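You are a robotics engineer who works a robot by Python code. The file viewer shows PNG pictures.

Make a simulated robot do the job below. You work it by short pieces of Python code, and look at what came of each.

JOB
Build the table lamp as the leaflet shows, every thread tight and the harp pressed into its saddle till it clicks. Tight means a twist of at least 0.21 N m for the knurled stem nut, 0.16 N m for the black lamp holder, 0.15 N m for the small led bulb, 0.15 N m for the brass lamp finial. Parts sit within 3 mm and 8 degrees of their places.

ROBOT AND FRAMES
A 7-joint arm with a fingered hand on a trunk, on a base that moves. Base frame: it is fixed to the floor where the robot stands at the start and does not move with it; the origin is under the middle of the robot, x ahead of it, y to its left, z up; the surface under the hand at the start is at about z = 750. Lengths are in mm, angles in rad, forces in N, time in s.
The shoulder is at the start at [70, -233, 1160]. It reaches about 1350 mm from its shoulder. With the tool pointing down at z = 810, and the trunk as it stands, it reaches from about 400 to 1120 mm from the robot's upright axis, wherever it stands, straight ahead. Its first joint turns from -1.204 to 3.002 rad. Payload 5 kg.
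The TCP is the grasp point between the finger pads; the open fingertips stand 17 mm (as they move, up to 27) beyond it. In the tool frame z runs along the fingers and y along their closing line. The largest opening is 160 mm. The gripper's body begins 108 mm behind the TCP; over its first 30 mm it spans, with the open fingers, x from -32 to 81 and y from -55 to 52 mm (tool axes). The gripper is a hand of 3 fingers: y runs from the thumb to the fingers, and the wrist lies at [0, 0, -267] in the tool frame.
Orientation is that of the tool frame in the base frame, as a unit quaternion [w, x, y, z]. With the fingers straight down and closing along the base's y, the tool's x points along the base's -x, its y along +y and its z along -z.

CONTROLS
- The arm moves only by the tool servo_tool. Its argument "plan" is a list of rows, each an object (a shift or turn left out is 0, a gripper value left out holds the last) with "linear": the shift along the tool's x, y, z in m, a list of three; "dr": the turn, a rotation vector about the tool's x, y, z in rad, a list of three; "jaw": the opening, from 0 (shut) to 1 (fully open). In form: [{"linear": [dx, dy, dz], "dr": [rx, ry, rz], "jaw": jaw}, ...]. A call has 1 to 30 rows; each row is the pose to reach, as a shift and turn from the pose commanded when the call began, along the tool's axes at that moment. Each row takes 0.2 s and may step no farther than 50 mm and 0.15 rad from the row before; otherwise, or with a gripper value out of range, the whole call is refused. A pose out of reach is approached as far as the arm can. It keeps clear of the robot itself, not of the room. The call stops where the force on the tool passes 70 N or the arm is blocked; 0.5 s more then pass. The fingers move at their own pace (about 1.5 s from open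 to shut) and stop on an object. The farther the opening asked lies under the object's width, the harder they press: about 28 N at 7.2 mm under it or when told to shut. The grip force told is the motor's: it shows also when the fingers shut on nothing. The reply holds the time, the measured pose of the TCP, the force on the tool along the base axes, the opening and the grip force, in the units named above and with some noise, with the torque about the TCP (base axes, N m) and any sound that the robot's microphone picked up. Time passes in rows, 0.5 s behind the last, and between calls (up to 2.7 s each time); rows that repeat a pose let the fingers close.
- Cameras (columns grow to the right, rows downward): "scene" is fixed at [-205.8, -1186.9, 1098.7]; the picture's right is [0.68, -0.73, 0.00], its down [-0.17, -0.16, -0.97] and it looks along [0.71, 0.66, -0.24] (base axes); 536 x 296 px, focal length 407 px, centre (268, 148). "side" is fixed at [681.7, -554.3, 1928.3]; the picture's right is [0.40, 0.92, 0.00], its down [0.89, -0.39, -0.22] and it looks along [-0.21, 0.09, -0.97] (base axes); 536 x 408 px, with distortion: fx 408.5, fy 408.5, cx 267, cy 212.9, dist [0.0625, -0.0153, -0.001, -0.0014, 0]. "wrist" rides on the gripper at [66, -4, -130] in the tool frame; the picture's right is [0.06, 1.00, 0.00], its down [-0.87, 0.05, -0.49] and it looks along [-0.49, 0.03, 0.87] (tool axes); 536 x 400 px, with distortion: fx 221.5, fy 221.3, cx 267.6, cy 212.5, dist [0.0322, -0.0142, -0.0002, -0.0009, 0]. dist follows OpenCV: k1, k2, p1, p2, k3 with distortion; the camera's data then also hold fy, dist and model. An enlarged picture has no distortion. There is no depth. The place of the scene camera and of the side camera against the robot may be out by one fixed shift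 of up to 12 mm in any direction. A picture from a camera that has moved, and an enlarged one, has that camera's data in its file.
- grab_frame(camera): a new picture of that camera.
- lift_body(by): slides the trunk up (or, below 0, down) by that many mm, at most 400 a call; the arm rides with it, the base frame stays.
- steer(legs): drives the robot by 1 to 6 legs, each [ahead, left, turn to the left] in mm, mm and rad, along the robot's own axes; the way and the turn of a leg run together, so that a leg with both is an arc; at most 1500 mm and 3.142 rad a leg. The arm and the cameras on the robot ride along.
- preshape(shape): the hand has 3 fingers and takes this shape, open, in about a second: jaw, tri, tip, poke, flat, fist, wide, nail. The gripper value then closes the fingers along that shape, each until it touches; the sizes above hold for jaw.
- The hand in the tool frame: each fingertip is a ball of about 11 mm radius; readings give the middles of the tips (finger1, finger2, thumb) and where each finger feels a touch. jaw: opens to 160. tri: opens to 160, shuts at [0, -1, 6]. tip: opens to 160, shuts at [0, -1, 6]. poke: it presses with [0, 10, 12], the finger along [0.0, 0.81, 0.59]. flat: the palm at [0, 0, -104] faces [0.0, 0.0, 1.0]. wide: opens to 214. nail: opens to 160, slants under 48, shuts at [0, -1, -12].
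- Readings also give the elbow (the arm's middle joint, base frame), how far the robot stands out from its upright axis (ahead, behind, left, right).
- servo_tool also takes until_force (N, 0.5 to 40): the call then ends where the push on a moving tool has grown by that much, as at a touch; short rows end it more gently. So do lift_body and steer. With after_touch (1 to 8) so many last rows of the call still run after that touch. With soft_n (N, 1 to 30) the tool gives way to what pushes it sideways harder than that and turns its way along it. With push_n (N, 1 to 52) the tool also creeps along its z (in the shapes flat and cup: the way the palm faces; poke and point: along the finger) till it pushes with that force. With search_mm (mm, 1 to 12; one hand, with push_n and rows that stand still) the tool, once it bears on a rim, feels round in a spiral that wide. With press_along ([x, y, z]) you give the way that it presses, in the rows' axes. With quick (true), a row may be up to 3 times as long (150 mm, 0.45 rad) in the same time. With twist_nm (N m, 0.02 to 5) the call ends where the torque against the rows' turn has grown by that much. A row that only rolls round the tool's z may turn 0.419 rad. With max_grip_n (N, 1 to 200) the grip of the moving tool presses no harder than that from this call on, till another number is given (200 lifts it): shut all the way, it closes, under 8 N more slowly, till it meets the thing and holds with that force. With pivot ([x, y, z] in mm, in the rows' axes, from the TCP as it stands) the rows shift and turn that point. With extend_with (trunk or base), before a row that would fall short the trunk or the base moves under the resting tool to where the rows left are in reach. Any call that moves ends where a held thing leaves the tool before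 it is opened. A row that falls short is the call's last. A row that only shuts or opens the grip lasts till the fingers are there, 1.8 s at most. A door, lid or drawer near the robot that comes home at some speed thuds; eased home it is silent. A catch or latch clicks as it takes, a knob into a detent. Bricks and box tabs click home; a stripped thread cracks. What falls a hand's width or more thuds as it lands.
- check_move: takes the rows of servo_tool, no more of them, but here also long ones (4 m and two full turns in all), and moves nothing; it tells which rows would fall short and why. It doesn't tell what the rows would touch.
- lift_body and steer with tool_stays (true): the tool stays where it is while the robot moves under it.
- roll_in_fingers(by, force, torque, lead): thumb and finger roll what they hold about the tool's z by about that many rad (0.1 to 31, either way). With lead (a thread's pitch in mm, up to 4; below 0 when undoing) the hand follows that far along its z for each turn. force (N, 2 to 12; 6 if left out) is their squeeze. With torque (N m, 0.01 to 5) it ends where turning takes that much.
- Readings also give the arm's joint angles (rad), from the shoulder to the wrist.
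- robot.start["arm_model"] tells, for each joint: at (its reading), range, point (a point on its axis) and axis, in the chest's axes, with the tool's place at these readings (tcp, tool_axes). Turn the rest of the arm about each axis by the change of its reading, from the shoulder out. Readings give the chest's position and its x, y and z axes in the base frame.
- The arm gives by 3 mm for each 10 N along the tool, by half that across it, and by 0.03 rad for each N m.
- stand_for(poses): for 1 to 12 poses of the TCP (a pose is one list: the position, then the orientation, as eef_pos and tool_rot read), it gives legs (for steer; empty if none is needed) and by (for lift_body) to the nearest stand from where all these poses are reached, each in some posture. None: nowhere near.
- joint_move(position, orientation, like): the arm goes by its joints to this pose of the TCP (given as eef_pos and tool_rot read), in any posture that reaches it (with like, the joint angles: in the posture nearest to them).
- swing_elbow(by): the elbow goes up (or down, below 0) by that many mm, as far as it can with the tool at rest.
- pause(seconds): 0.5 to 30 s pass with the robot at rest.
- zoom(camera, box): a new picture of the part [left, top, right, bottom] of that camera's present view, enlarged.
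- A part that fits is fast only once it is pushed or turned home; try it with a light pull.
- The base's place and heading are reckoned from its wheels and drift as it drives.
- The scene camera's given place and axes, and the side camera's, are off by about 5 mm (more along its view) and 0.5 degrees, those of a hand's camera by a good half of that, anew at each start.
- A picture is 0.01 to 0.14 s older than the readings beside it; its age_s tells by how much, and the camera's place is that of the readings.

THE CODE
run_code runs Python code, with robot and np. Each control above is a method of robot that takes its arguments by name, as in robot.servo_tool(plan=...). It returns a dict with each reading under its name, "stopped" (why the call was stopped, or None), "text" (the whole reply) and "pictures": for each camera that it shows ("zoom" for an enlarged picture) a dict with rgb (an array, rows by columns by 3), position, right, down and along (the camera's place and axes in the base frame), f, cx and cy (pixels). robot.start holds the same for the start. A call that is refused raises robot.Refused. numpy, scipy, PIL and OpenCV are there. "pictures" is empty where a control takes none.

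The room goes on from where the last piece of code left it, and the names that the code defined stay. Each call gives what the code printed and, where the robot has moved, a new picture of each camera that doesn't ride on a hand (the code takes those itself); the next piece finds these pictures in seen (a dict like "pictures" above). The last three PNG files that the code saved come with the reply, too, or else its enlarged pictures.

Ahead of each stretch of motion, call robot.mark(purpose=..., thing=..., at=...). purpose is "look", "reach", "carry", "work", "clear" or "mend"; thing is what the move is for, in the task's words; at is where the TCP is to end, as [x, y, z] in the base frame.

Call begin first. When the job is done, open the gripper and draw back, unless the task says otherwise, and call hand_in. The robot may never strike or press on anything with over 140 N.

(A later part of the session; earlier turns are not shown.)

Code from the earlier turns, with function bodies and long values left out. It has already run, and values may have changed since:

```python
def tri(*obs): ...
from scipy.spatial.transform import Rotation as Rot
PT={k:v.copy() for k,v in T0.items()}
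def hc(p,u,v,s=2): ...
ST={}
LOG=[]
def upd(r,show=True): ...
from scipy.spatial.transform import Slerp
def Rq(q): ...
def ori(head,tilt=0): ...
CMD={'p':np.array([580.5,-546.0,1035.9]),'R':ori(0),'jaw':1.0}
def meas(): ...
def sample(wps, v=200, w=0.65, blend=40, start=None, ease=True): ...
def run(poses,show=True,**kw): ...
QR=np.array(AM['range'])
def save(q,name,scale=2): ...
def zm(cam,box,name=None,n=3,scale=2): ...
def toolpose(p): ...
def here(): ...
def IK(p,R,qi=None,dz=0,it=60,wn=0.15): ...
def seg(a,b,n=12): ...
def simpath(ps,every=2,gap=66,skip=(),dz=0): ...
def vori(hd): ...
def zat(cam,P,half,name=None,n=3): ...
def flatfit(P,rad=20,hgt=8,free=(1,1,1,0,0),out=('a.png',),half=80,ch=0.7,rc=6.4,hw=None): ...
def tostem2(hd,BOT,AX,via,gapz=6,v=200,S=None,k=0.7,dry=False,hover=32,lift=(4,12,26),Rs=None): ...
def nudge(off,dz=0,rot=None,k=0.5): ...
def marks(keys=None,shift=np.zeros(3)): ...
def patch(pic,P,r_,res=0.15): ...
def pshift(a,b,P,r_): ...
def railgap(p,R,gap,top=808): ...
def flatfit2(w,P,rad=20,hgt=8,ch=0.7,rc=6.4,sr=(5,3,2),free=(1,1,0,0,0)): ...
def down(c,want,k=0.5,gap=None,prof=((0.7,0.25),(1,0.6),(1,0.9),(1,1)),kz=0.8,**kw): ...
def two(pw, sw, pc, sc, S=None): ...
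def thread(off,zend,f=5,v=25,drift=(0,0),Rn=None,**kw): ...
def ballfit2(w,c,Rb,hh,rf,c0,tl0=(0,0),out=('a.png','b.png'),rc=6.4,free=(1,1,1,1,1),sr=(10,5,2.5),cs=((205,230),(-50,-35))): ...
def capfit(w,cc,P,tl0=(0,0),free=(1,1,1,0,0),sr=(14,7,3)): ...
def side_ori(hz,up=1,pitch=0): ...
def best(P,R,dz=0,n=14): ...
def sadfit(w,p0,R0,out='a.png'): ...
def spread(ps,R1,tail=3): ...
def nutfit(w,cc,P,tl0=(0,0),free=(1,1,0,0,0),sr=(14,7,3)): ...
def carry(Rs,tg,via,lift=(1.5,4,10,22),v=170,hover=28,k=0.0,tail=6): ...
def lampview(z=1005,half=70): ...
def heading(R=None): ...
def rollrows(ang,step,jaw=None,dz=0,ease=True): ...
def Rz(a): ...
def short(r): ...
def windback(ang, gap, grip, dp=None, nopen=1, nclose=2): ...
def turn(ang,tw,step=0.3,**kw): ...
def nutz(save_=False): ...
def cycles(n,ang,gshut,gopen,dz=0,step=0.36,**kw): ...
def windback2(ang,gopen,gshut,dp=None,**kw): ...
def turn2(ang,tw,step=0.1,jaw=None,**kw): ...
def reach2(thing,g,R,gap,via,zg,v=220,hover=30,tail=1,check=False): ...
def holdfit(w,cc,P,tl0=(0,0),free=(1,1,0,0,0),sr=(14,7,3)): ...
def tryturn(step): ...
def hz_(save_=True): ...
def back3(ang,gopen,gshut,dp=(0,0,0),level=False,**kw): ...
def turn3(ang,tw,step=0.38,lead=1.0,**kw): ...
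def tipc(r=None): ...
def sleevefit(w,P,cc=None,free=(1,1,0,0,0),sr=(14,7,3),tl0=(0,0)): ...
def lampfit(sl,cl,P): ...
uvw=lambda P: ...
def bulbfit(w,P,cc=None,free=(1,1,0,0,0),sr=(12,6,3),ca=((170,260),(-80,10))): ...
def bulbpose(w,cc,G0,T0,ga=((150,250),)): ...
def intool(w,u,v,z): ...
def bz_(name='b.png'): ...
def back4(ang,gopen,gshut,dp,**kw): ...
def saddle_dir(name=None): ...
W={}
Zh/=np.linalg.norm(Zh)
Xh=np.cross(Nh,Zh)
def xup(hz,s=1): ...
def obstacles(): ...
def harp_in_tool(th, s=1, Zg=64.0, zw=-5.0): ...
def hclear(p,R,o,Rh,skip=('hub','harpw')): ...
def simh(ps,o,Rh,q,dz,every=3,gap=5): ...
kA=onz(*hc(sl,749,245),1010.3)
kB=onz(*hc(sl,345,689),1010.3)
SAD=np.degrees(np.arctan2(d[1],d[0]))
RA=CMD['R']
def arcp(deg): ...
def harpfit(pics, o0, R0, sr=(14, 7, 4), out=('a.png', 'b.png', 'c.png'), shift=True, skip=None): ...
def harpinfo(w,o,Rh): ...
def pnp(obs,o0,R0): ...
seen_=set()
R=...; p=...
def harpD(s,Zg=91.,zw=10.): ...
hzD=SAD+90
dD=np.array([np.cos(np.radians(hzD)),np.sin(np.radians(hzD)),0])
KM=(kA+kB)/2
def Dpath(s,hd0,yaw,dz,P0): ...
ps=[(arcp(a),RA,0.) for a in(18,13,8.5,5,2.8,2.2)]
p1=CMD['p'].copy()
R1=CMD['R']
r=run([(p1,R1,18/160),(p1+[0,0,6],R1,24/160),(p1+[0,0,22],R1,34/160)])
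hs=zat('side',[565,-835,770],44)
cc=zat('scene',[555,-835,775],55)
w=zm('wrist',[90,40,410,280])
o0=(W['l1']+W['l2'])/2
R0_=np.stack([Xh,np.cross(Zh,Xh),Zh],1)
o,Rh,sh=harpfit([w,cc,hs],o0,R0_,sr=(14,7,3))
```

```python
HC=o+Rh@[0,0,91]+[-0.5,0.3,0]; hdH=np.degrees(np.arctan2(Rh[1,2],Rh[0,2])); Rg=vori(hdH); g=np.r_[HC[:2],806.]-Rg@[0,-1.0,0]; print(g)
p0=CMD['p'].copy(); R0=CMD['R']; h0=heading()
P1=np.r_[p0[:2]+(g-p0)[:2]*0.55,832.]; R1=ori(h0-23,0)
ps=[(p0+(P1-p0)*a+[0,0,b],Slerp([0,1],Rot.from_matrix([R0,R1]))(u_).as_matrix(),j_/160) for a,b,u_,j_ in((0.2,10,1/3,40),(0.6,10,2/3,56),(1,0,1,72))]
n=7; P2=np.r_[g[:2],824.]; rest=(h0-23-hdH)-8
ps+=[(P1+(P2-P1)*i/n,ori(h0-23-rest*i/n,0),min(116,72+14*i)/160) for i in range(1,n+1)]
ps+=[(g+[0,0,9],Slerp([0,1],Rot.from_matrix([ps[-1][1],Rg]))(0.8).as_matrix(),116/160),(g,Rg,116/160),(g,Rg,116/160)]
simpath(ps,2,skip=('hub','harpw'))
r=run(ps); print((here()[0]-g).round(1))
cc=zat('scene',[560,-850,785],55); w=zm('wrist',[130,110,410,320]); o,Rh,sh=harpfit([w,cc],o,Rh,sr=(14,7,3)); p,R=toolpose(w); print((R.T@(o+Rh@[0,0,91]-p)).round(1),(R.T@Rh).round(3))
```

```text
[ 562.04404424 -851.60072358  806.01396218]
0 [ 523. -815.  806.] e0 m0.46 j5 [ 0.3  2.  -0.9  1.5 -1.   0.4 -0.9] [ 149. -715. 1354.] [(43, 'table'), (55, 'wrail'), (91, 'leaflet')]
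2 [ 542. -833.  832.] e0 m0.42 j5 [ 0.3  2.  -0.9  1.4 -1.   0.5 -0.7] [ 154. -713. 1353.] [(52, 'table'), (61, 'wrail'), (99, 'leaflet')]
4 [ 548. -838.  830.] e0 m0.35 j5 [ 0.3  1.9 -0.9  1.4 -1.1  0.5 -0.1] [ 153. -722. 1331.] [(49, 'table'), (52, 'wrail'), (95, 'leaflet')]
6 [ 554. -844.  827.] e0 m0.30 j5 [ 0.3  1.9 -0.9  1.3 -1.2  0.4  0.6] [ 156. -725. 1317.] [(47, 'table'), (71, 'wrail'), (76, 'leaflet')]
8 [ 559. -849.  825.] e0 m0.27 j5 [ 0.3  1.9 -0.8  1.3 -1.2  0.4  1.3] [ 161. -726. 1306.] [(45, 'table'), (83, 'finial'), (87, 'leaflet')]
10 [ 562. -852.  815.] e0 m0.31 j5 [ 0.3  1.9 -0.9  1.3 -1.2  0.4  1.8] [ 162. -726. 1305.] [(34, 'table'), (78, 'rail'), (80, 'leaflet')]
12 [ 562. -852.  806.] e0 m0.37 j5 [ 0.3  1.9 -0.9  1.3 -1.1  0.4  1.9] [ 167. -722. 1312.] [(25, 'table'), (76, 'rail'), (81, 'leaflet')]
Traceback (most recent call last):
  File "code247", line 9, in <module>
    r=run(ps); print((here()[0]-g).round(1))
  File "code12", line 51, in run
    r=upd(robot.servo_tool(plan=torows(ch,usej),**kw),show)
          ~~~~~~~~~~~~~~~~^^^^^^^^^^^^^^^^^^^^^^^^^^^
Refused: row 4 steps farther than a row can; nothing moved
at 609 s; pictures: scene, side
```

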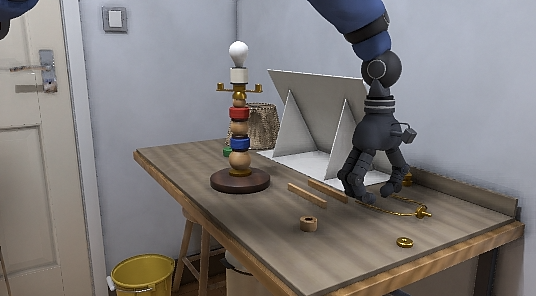

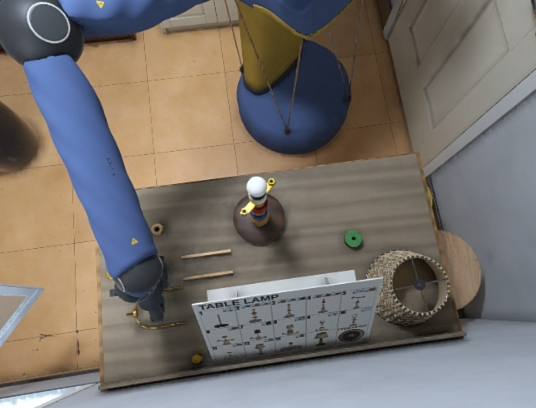

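```python
P2=np.r_[g[:2],826.]; R1=ori(h0-31,0)
ps=[(p0+(P2-p0)*a+[0,0,b],Slerp([0,1],Rot.from_matrix([R0,R1]))(u_).as_matrix(),j_/160) for a,b,u_,j_ in((0.12,10,.25,40),(0.42,14,.5,54),(0.78,7,.75,68),(1,0,1,82))]
n=6; rest=(h0-31-hdH)-8
ps+=[(P2,ori(h0-31-rest*i/n,0),min(116,82+14*i)/160) for i in range(1,n+1)]
ps+=[(g+[0,0,10],Slerp([0,1],Rot.from_matrix([ps[-1][1],Rg]))(0.8).as_matrix(),116/160),(g,Rg,116/160),(g,Rg,116/160)]
r=run(ps); print((here()[0]-g).round(1))
cc=zat('scene',[560,-850,785],55); w=zm('wrist',[130,110,410,320]); o,Rh,sh=harpfit([w,cc],o,Rh,sr=(14,7,3)); p,R=toolpose(w); print((R.T@(o+Rh@[0,0,91]-p)).round(1),(R.T@Rh).round(3))
```

```text
clock: 612.4 | eef_pos: [563.3, -852.4, 807.3] | tool_rot: [0.003, 0.785, 0.619, 0.003] | force: [-0.2, -0.2, -0.7] | wrist_torque: [0.02, 0.0, -0.03] | finger_gap: 115.9 | gripper_force: 0.1 | fingertips: [[15.5, 67.4, 6.9], [-14.9, 67.5, 5.8], [0.1, -69.3, 4.7]] | elbow: [150.7, -736.3, 1267.7] | joints allow a turn about the tool's z of: [1.222, -6.283]
[ 1.9 -1.1  0.7]
n [67, 77] res 0.05 shift [-0.4  1.6  0.4]
[ 0.3 -2.8 36.4] [[-0.001  0.075 -0.997]
 [ 1.     0.004 -0.001]
 [ 0.004 -0.997 -0.075]]
at 612 s; pictures: scene, side, a.png, b.png
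```

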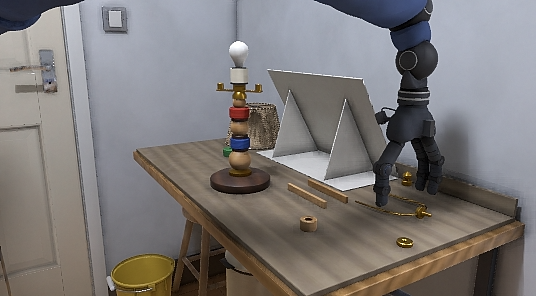

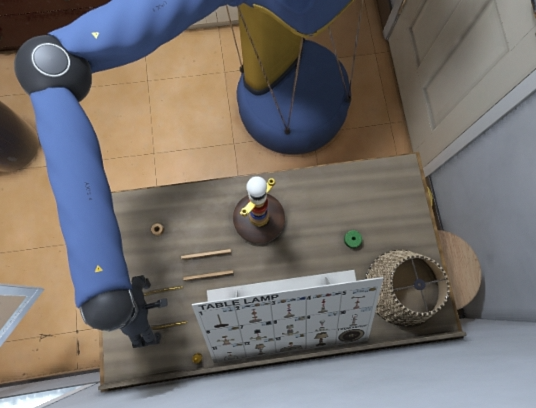

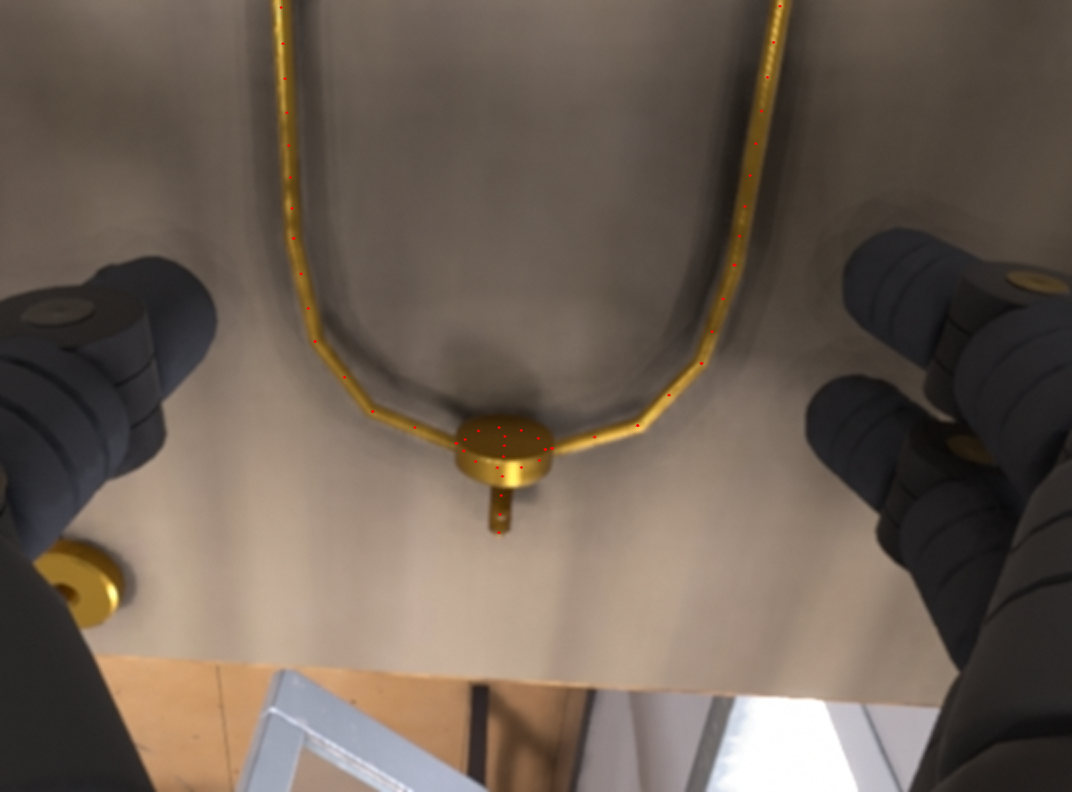

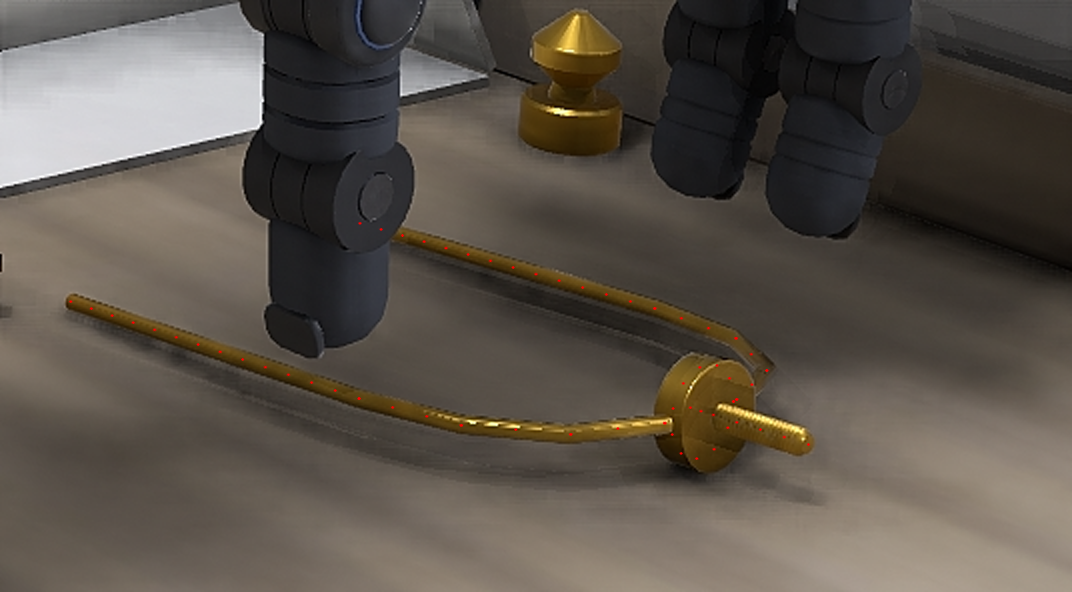

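```python
robot.mark(purpose='reach',thing='harp',at=[562.,-852.,781.])
R=CMD['R']; p,_=here(); e=p-CMD['p']; d=R@[0.5,-1.4,0]+0.4*e*[1,1,0]; d[2]=0; p1=CMD['p']+d
ps=[(p1+[0,0,-z],R,j_/160) for z,j_ in((5,114),(10,112),(15,110),(19,109),(22,109),(24,109),(25.5,109),(27,109),(28.5,109))]
r=run(ps,until_force=3); print(here()[0],r.get('touch'))
T=np.array(r['fingertips']); print(((T@meas()[1].T+meas()[0])[:,2]-762.3).round(1))
cc=zat('scene',[560,-850,780],55); w=zm('wrist',[130,110,410,320]); o,Rh,sh=harpfit([w,cc],o,Rh,sr=(14,7,3)); p,R=toolpose(w); ot=R.T@(o-p); Rt=R.T@Rh; print((ot+Rt@[0,0,91]).round(1),[(ot+Rt@v).round(1) for v in([48,0,76],[44.7,0,106],[-47,0,91])])
```

```text
clock: 614.8 | eef_pos: [564.2, -849.9, 778.6] | tool_rot: [0.004, 0.785, 0.62, 0.003] | force: [0.5, 0.3, -1.3] | wrist_torque: [0.01, -0.01, -0.02] | finger_gap: 109.0 | gripper_force: 0.1 | fingertips: [[15.1, 65.5, 7.7], [-15.1, 65.8, 5.9], [0.3, -65.9, 4.4]] | elbow: [150.5, -740.6, 1259.9] | joints allow a turn about the tool's z of: [1.222, -6.109] | stopped in row 9: the force on the tool changed by as much as was asked; the commanded pose now lies on the row's line, as far along as the tool got
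[ 564.12619065 -851.02601021  778.79969966] None
[ 9.3 11.1 11.2]
n [68, 69] res 0.06 shift [-0.   2.   0.9]
[-1.3 -2.7  9.4] [array([13.5, 45.3, 10.9]), array([-16.4,  42. ,   8.7]), array([ -1.2, -49.7,   9.1])]
at 615 s; pictures: scene, side, a.png, b.png
```

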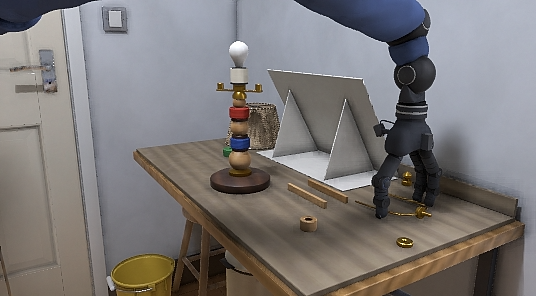

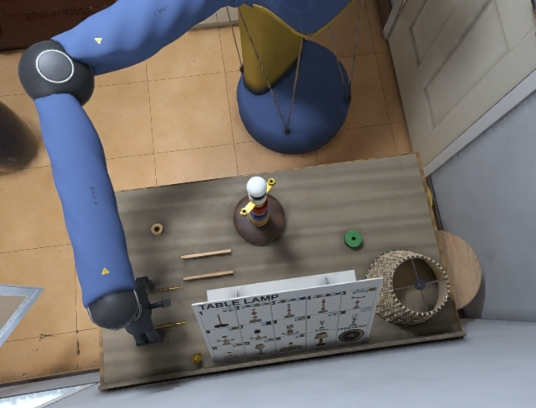

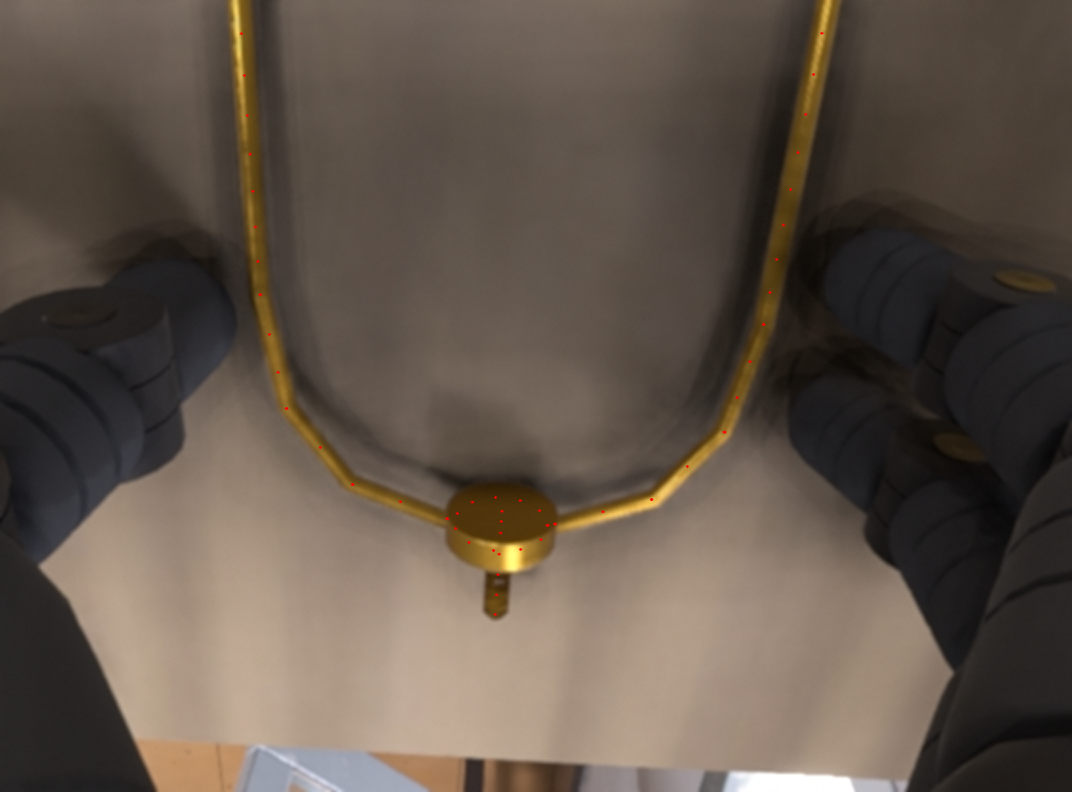

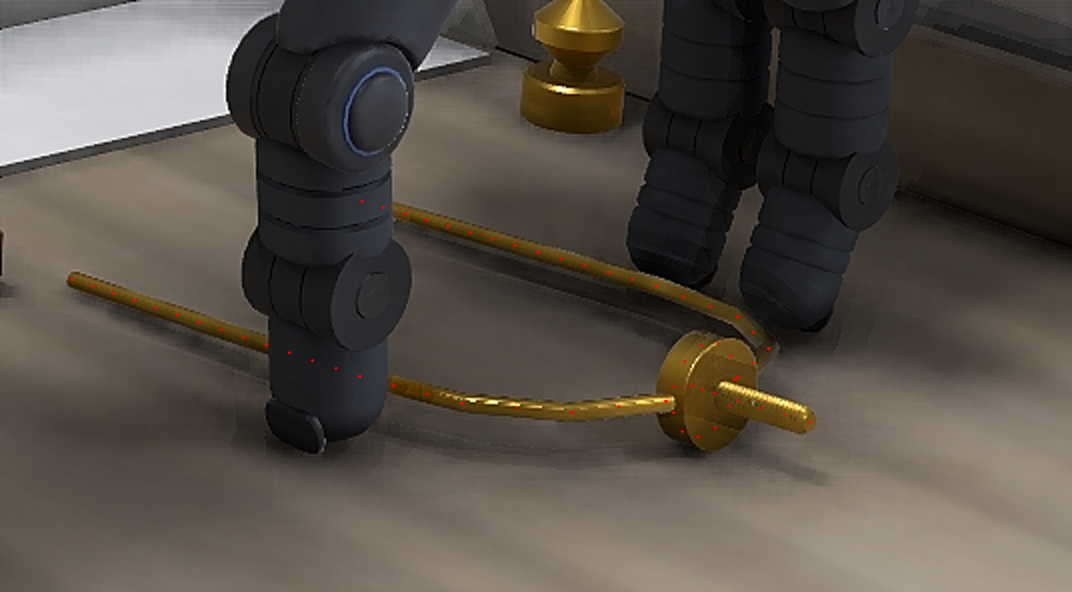

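```python
R=CMD['R']; p1=CMD['p']+R@[-0.5,-1.0,0]; j=109/160
r=run([(p1,R,j)]*3+[(p1,R,88/160)]*3,push_n=2.5,max_grip_n=12); print(r.get('touch'))
cc=zat('scene',[560,-850,780],55); w=zm('wrist',[130,110,410,320]); o,Rh,sh=harpfit([w,cc],o,Rh,sr=(7,3))
def dinfo(w,o,Rh):
    p,R=toolpose(w); ot=R.T@(o-p); Rt=R.T@Rh; print((ot+Rt@[0,0,91]).round(1),[(ot+Rt@v).round(1) for v in([48,0,76],[44.7,0,106],[-47,0,91])]); return ot,Rt
ot,Rt=dinfo(w,o,Rh)
```

```text
clock: 616.6 | eef_pos: [561.0, -850.9, 780.8] | tool_rot: [0.004, 0.785, 0.62, 0.002] | force: [-1.5, -1.4, 2.9] | mean force: [-0.14, -0.16, 3.41] | wrist_torque: [0.02, 0.03, -0.01] | finger_gap: 90.8 | gripper_force: 11.9 | fingertips: [[15.7, 58.2, 5.6], [-14.7, 56.2, 6.3], [-0.5, -57.1, 5.0]] | touch: [[15.5, 50.8, 10.7], [-13.3, 47.3, 8.6], [0.2, -48.6, 8.5]] | elbow: [150.5, -740.6, 1259.9] | joints allow a turn about the tool's z of: [1.222, -6.109]
[[15.5, 50.8, 10.7], [-13.3, 47.3, 8.6], [0.2, -48.6, 8.5]]
n [67, 67] res 0.06 shift [-0.3  2.3  0.1]
[-0.7  0.2 10.2] [array([13.2, 48.6, 11.5]), array([-16.7,  44.6,   9.3]), array([  0.5, -46.8,   9.9])]
at 617 s; pictures: scene, side, a.png, b.png
```

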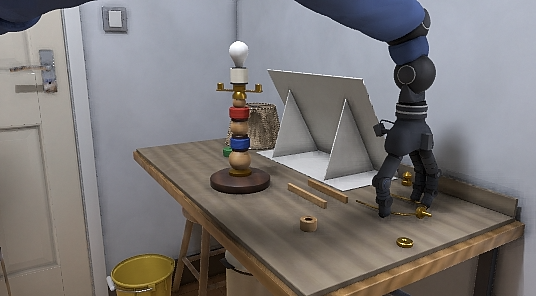

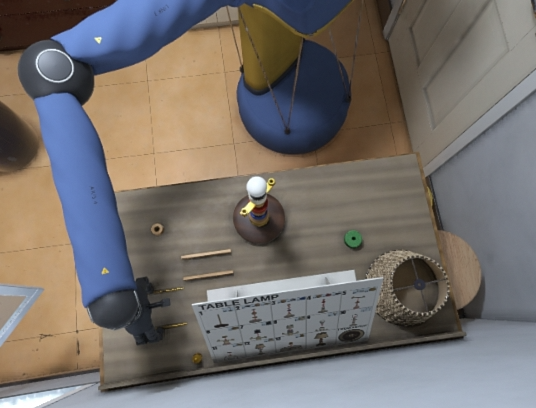

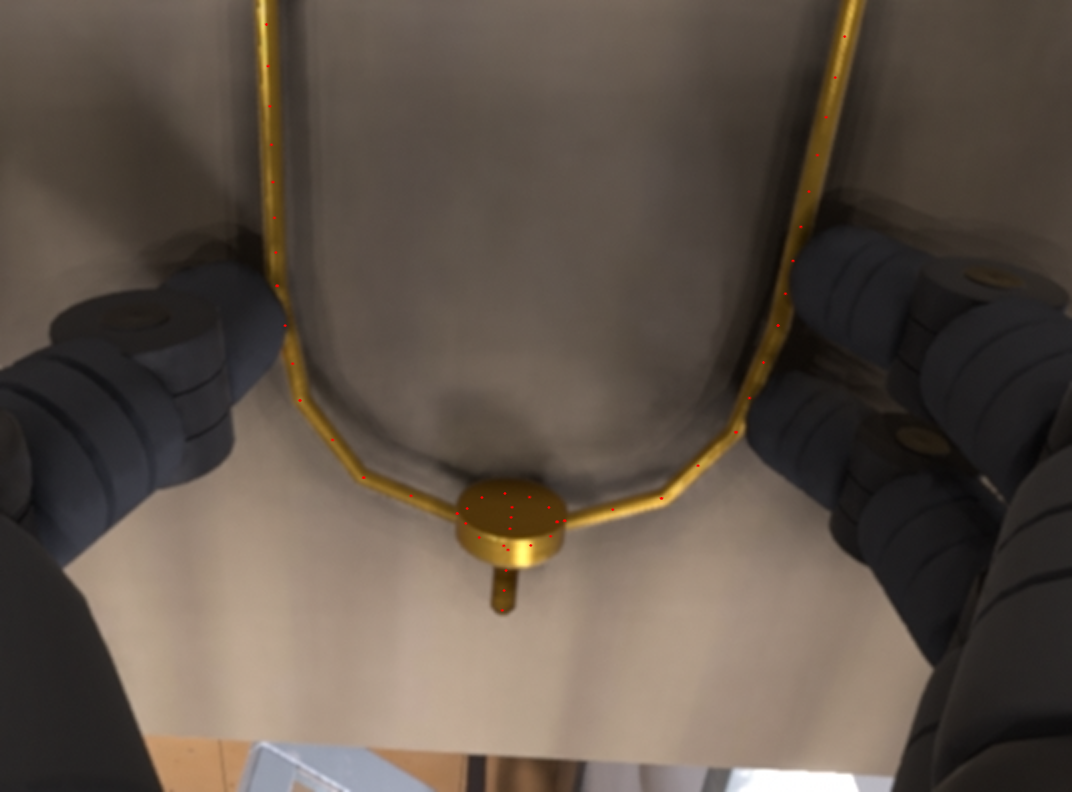

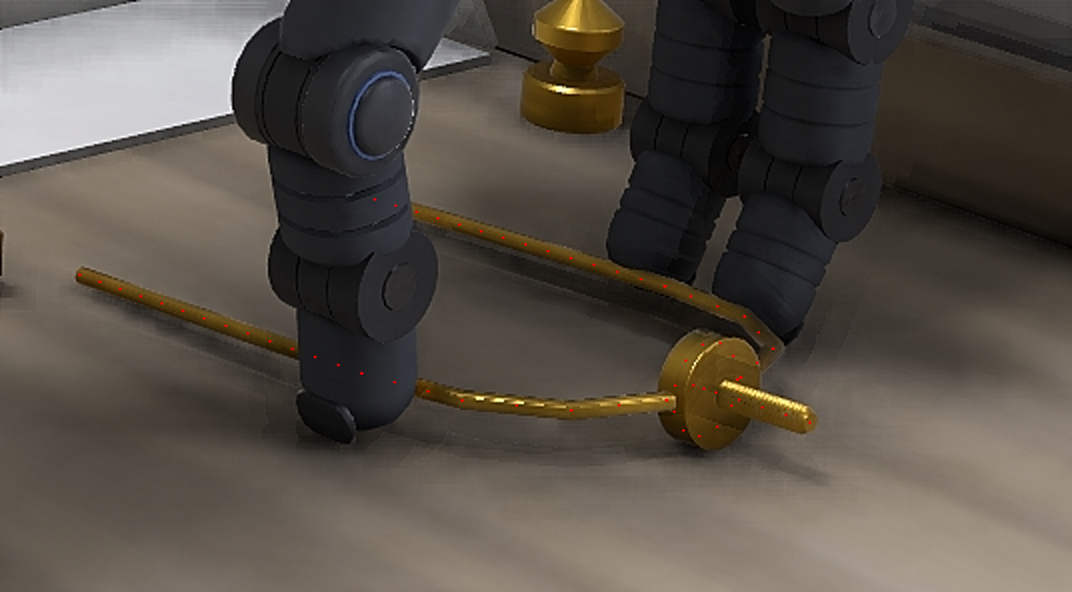

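```python
robot.mark(purpose='carry',thing='harp',at=[432.,-483.,1090.])
p1=CMD['p'].copy(); R=CMD['R']; j=CMD['jaw']
r=run([(p1+[0,0,z],R,j) for z in(2,6,11,16)]); print(r.get('touch'))
cc=zat('scene',[560,-850,785],55); w=zm('wrist',[130,110,410,320]); p,R=toolpose(w); o,Rh,sh=harpfit([w,cc],p+R@ot,R@Rt,sr=(14,7,3)); ot2,Rt2=dinfo(w,o,Rh)
```

```text
clock: 617.9 | eef_pos: [561.8, -852.3, 792.3] | tool_rot: [0.003, 0.785, 0.62, 0.003] | force: [0.5, -0.5, 1.0] | wrist_torque: [-0.01, -0.03, 0.02] | finger_gap: 87.1 | gripper_force: 0.1 | fingertips: [[14.7, 54.3, 6.3], [-15.2, 53.5, 5.4], [-0.4, -56.4, 5.4]] | elbow: [146.5, -740.5, 1262.9] | joints allow a turn about the tool's z of: [1.222, -6.109] | stopped in row 4: the held thing left the tool; the commanded pose is now the measured one
None
n [61, 68] res 0.05 shift [-0.2  1.1  0. ]
[-0.7 -7.5 21.5] [array([13.9, 40.6, 22.9]), array([-16. ,  37.1,  20.6]), array([ -0.3, -54.5,  21.1])]
at 618 s; pictures: scene, side, a.png, b.png
```

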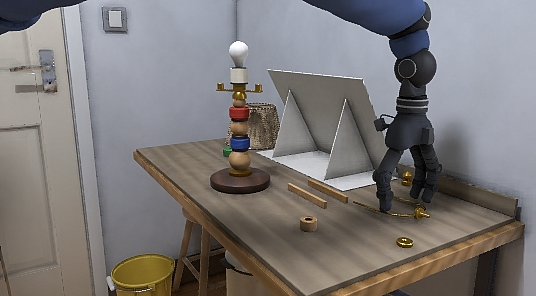

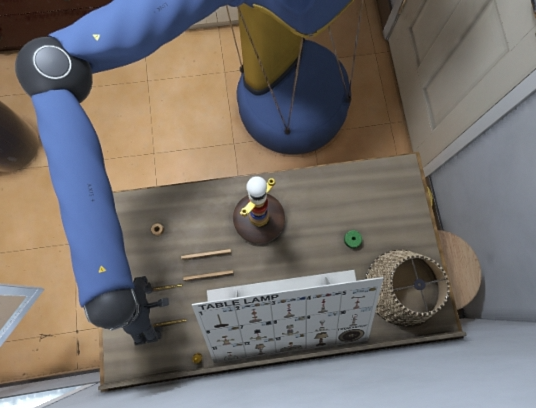

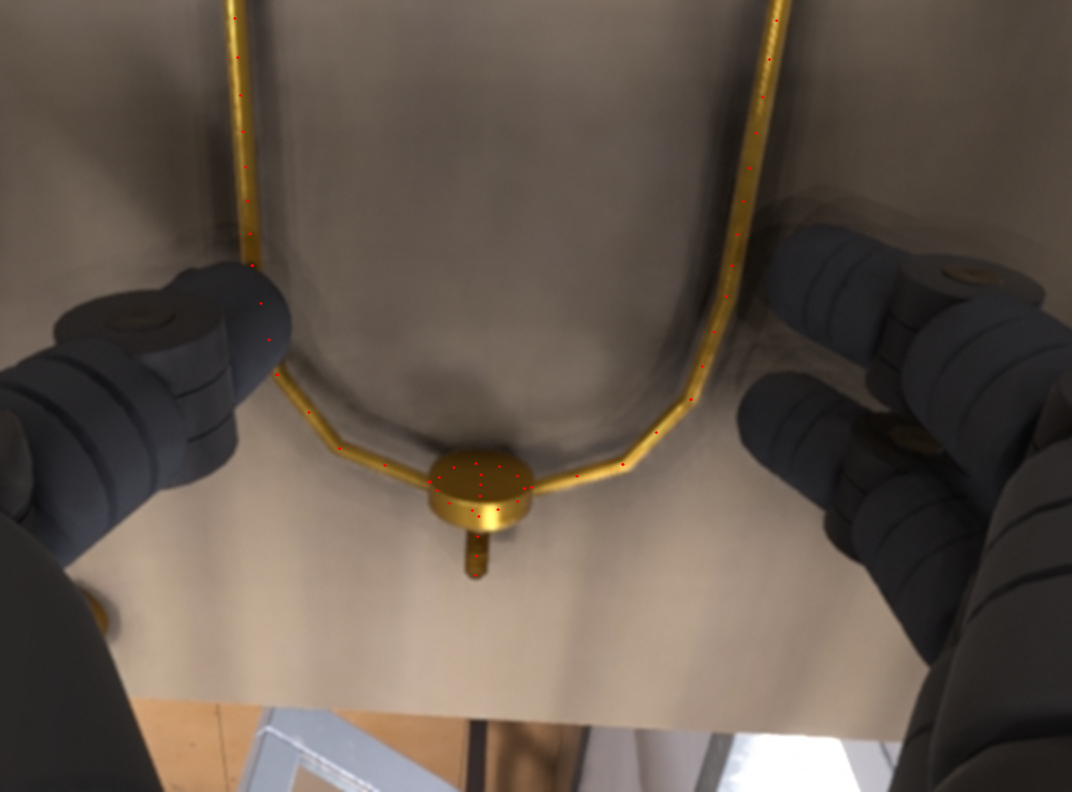

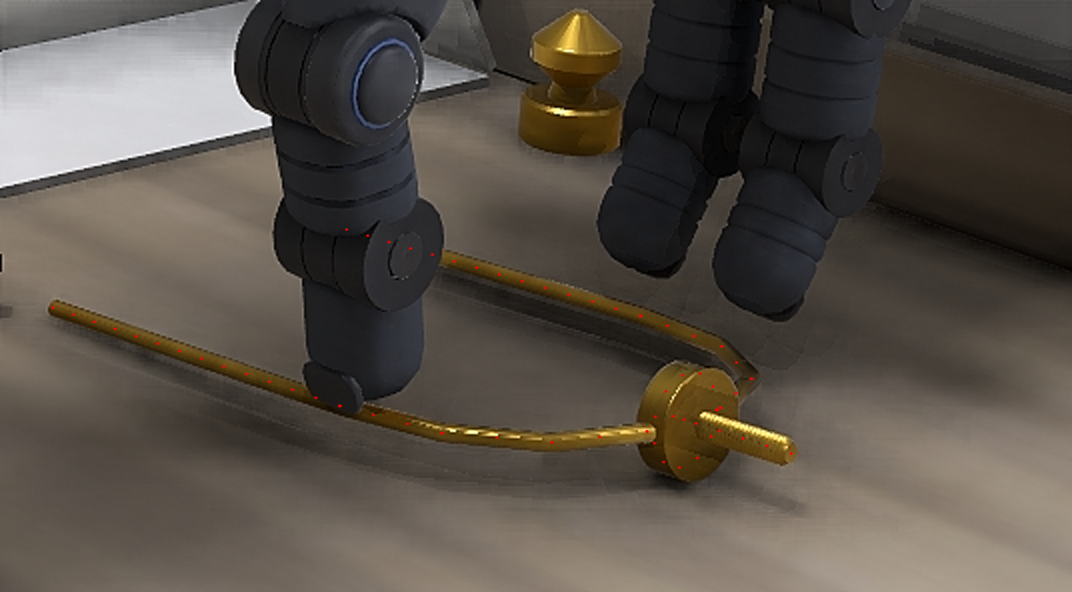

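```python
HUB=o+Rh@[0,0,133]; hdH=np.degrees(np.arctan2(Rh[1,2],Rh[0,2])); print(HUB,hdH)
hdA=hdH-90
for dz in(0,120,240):
    for q7 in(2.9,-2.5):
        out=[]
        for q2 in(1.6,1.9,2.2):
          for q3 in(-1.4,-0.9,-0.3):
            q,e,pts=IK(np.r_[HUB[:2],785],ori(hdA,0),np.array([0.3,q2,q3,1.3,-1.0,0.4,q7]),dz=dz,it=60); m=np.minimum(q-QR[:,0],QR[:,1]-q)
            if e<2 and q[6]*q7>0: out.append((round(float(m.min()),2),q.round(2).tolist(),pts[3].round(0).tolist()))
        print(dz,q7,sorted(out)[-1:] )
Rf=side_ori(hzD,1)
for dz in(0,120,240,330):
    b=best(np.r_[KM[:2],1145]-10*dD0 if False else np.r_[KM[:2],1145]-10*dD,Rf,dz,n=12); print(dz,[(float(a[0]),int(a[1]),a[2].tolist(),a[3].tolist()) for a in b[:3]])
```

```text
[ 543.7755176  -892.14698672  773.94323712] -103.90244423806614
0 2.9 []
0 -2.5 [(0.48, [-0.17, 2.05, -0.94, 1.31, -0.51, 0.7, -2.52], [230.0, -664.0, 1382.0])]
120 2.9 []
120 -2.5 [(0.45, [-0.3, 1.89, -0.83, 1.23, -0.51, 0.6, -2.55], [247.0, -688.0, 1413.0])]
240 2.9 []
240 -2.5 [(0.13, [-0.14, 1.59, -0.66, 1.02, -0.85, 0.4, -2.87], [219.0, -721.0, 1381.0])]
0 [(0.07, 4, [-0.6, 0.6, 1.7, 2.4, -1.0, 0.1, 1.5], [-132.0, -635.0, 789.0]), (0.07, 4, [-0.5, 0.6, 1.7, 2.4, -1.2, 0.1, 1.5], [-81.0, -616.0, 761.0]), (0.07, 4, [-0.6, 0.6, 1.7, 2.4, -1.1, 0.1, 1.5], [-117.0, -629.0, 779.0])]
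120 [(0.12, 4, [-0.5, 0.4, 1.5, 2.4, -1.0, 0.2, 1.2], [-179.0, -543.0, 840.0]), (0.12, 4, [0.6, 2.3, -1.9, 2.4, 1.1, 0.1, 1.3], [-42.0, -722.0, 1538.0]), (0.11, 4, [1.3, 2.4, -2.0, 2.4, 0.6, 0.2, 1.3], [-233.0, -739.0, 1389.0])]
240 [(0.23, 4, [-0.5, 0.2, 1.4, 2.3, -1.1, 0.2, 0.9], [-198.0, -448.0, 910.0]), (0.23, 4, [-0.5, 0.2, 1.4, 2.3, -1.1, 0.2, 0.9], [-197.0, -447.0, 909.0]), (0.23, 4, [0.8, 2.0, -2.1, 2.3, 1.2, 0.2, 1.2], [12.0, -764.0, 1544.0])]
330 [(0.34, 4, [-0.5, 0.1, 1.2, 2.2, -1.0, 0.2, 0.7], [-245.0, -429.0, 1009.0]), (0.12, 5, [0.9, 1.9, -2.4, 2.2, 1.3, 0.2, 1.2], [70.0, -771.0, 1550.0]), (0.1, 3, [1.1, 1.9, -2.5, 2.2, 1.2, 0.2, 1.1], [23.0, -779.0, 1541.0])]
at 618 s; pictures: none, as the robot has not moved
```

```python
sw_=zm('side',[0,260,120,352],'a.png'); ww=robot.grab_frame(camera='wrist')['pictures']['wrist']; save(ww,'b.png',2); sc_=robot.grab_frame(camera='scene')['pictures']['scene']; save(sc_,'c.png',2)
```

```text
at 618 s; pictures: a.png, b.png, c.png
```

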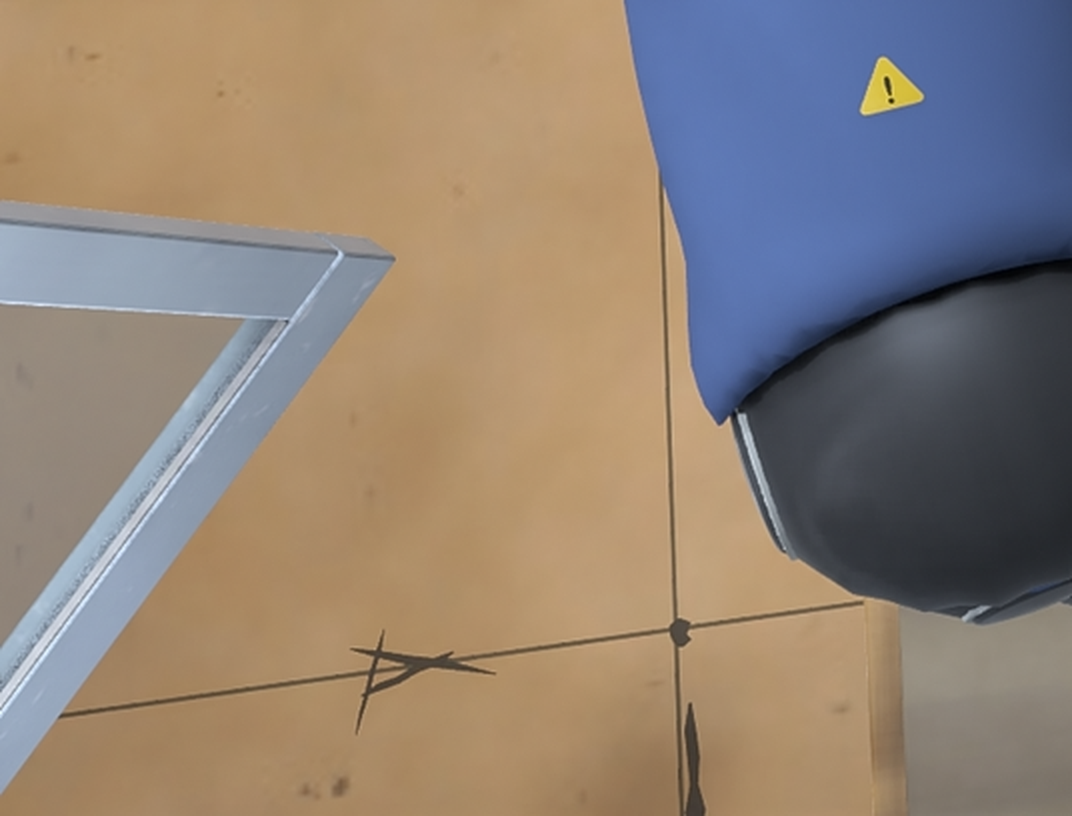

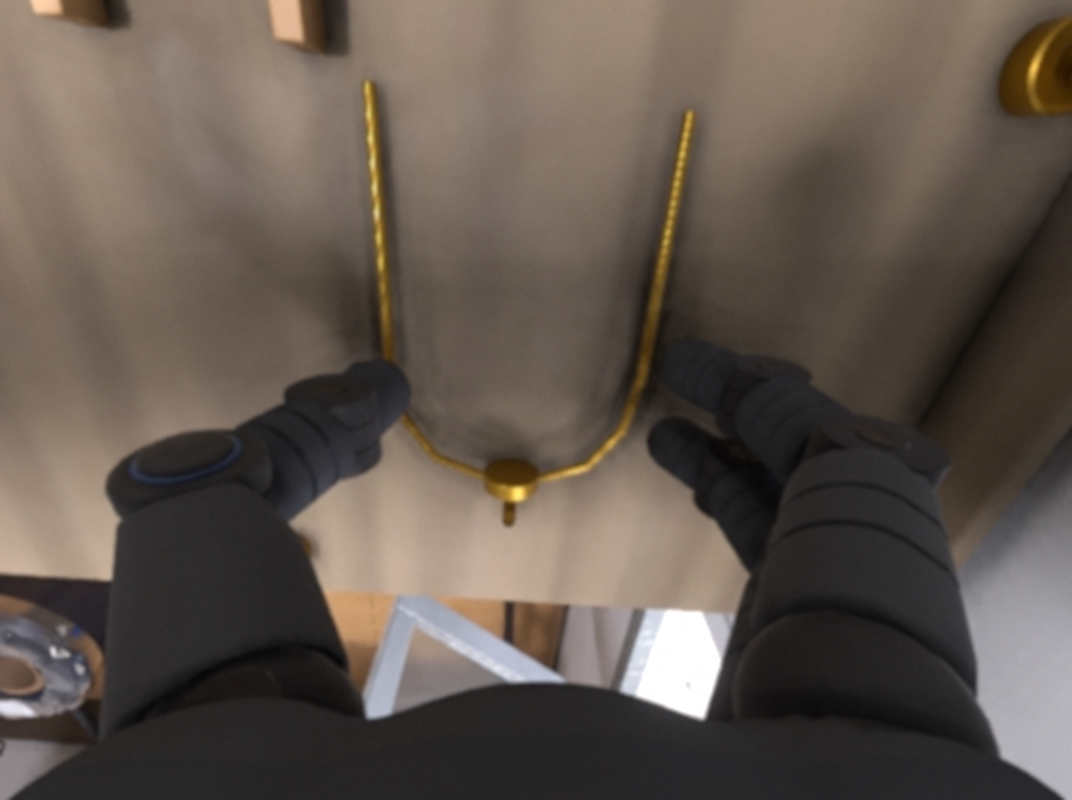

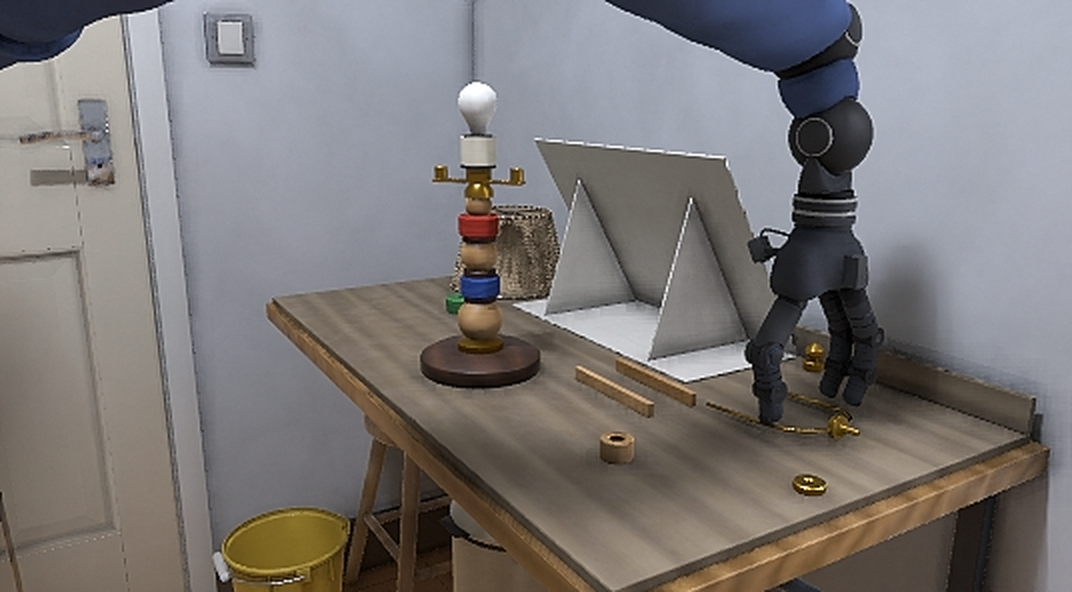

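```python
WC,res=tri(hc(sw_,392,259),hc(ww,425,597)); print(WC.round(0),res)
_ob5=obstacles
def obstacles():
    O=_ob5(); O['window']=(seg(WC,WC+[0,0,1000],40),20); return O
```

```text
[  348. -1206.   551.] [np.float64(14.785742904526344), np.float64(14.785742904526263)]
at 618 s; pictures: none, as the robot has not moved
```

```python
robot.mark(purpose='mend',thing='harp',at=[float(HUB[0]),float(HUB[1]),784.])
Zw=Rh[:,2]; Rg=Rot.from_rotvec(np.cross(Zw*[1,1,0],[0,0,1.])/np.linalg.norm(Zw[:2])*np.radians(4.0)).as_matrix()@ori(hdA+360,0); print(Rg.round(3),Zw.round(3))
HUBc=HUB+[-0.3,0.5,0.3]; g=HUBc-Rg@[0,-1.5,38.]; print(g)
p0=CMD['p'].copy(); R0=CMD['R']; h0=heading(); P2=np.r_[g[:2],828.]; R1=ori(h0+32,0); j=CMD['jaw']
ps=[(p0+(P2-p0)*a+[0,0,b],Slerp([0,1],Rot.from_matrix([R0,R1]))(u_).as_matrix(),j) for a,b,u_ in((0.1,9,.25),(0.42,12,.5),(0.8,5,.75),(1,0,1))]
r=run(ps)
r=upd(robot.preshape(shape='jaw')); CMD['jaw']=1.0
n=10; rest=(hdA+360-h0-32)-7; print(rest,np.radians(rest/n))
ps=[(P2,ori(h0+32+rest*i/n,0),max(28,160-20*i)/160) for i in range(1,n+1)]
ps+=[((P2+g)/2,Slerp([0,1],Rot.from_matrix([ps[-1][1],Rg]))(0.7).as_matrix(),28/160),(g,Rg,28/160),(g,Rg,28/160)]
r=run(ps); print((here()[0]-g).round(1),r['joint angles'])
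cc=zat('scene',[545,-885,795],45); w=zm('wrist',[90,80,390,305]); o,Rh,sh=harpfit([w,cc],o,Rh,sr=(14,7,3)); p,R=toolpose(w); print((R.T@(o+Rh@[0,0,133]-p)).round(1),(R.T@Rh).round(3))
```

```text
[[ 0.971 -0.24  -0.017]
 [-0.24  -0.968 -0.068]
 [ 0.     0.07  -0.998]] [-0.24  -0.968  0.075]
[ 543.75288464 -890.52640351  812.25530574]
clock: 619.2 | eef_pos: [543.6, -889.5, 829.1] | tool_rot: [-0.001, 0.585, 0.811, -0.002] | force: [-0.2, 0.0, 0.6] | wrist_torque: [-0.05, 0.0, -0.01] | finger_gap: 86.9 | gripper_force: 0.0 | fingertips: [[14.7, 54.3, 6.3], [-15.2, 53.5, 5.4], [-0.4, -56.4, 5.4]] | elbow: [147.3, -727.6, 1309.3] | joints allow a turn about the tool's z of: [1.92, -5.76]
clock: 620.1 | eef_pos: [543.4, -890.2, 828.5] | tool_rot: [-0.001, 0.584, 0.812, -0.002] | force: [0.2, 0.6, -0.2] | wrist_torque: [0.01, 0.02, -0.03] | finger_gap: 159.7 | gripper_force: 0.1 | fingertips: [[15.1, 89.9, 6.6], [-14.5, 90.0, 6.9], [0.3, -89.4, 6.1]] | elbow: [147.3, -727.6, 1309.3]
230.49332931797994 0.4022867500482326
clock: 623.1 | eef_pos: [543.5, -889.2, 813.8] | tool_rot: [0.033, 0.992, -0.121, -0.003] | force: [-0.8, 0.6, -0.5] | wrist_torque: [0.0, 0.0, 0.02] | finger_gap: 29.8 | gripper_force: 0.1 | fingertips: [[14.8, 23.9, 5.6], [-14.6, 24.7, 6.2], [0.5, -25.5, 3.9]] | elbow: [298.1, -572.5, 1440.0] | joints allow a turn about the tool's z of: [5.934, -1.396]
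[-0.3  1.1  1.4] [-0.463, 2.236, -1.056, 1.403, -0.019, 0.707, -2.171]
n [49, 57] res 0.05 shift [-0.2  0.9 -0. ]
[ 1.9 -1.1 40.2] [[ 1.     0.    -0.002]
 [ 0.002 -0.008  1.   ]
 [ 0.    -1.    -0.008]]
at 623 s; pictures: scene, side, a.png, b.png
```

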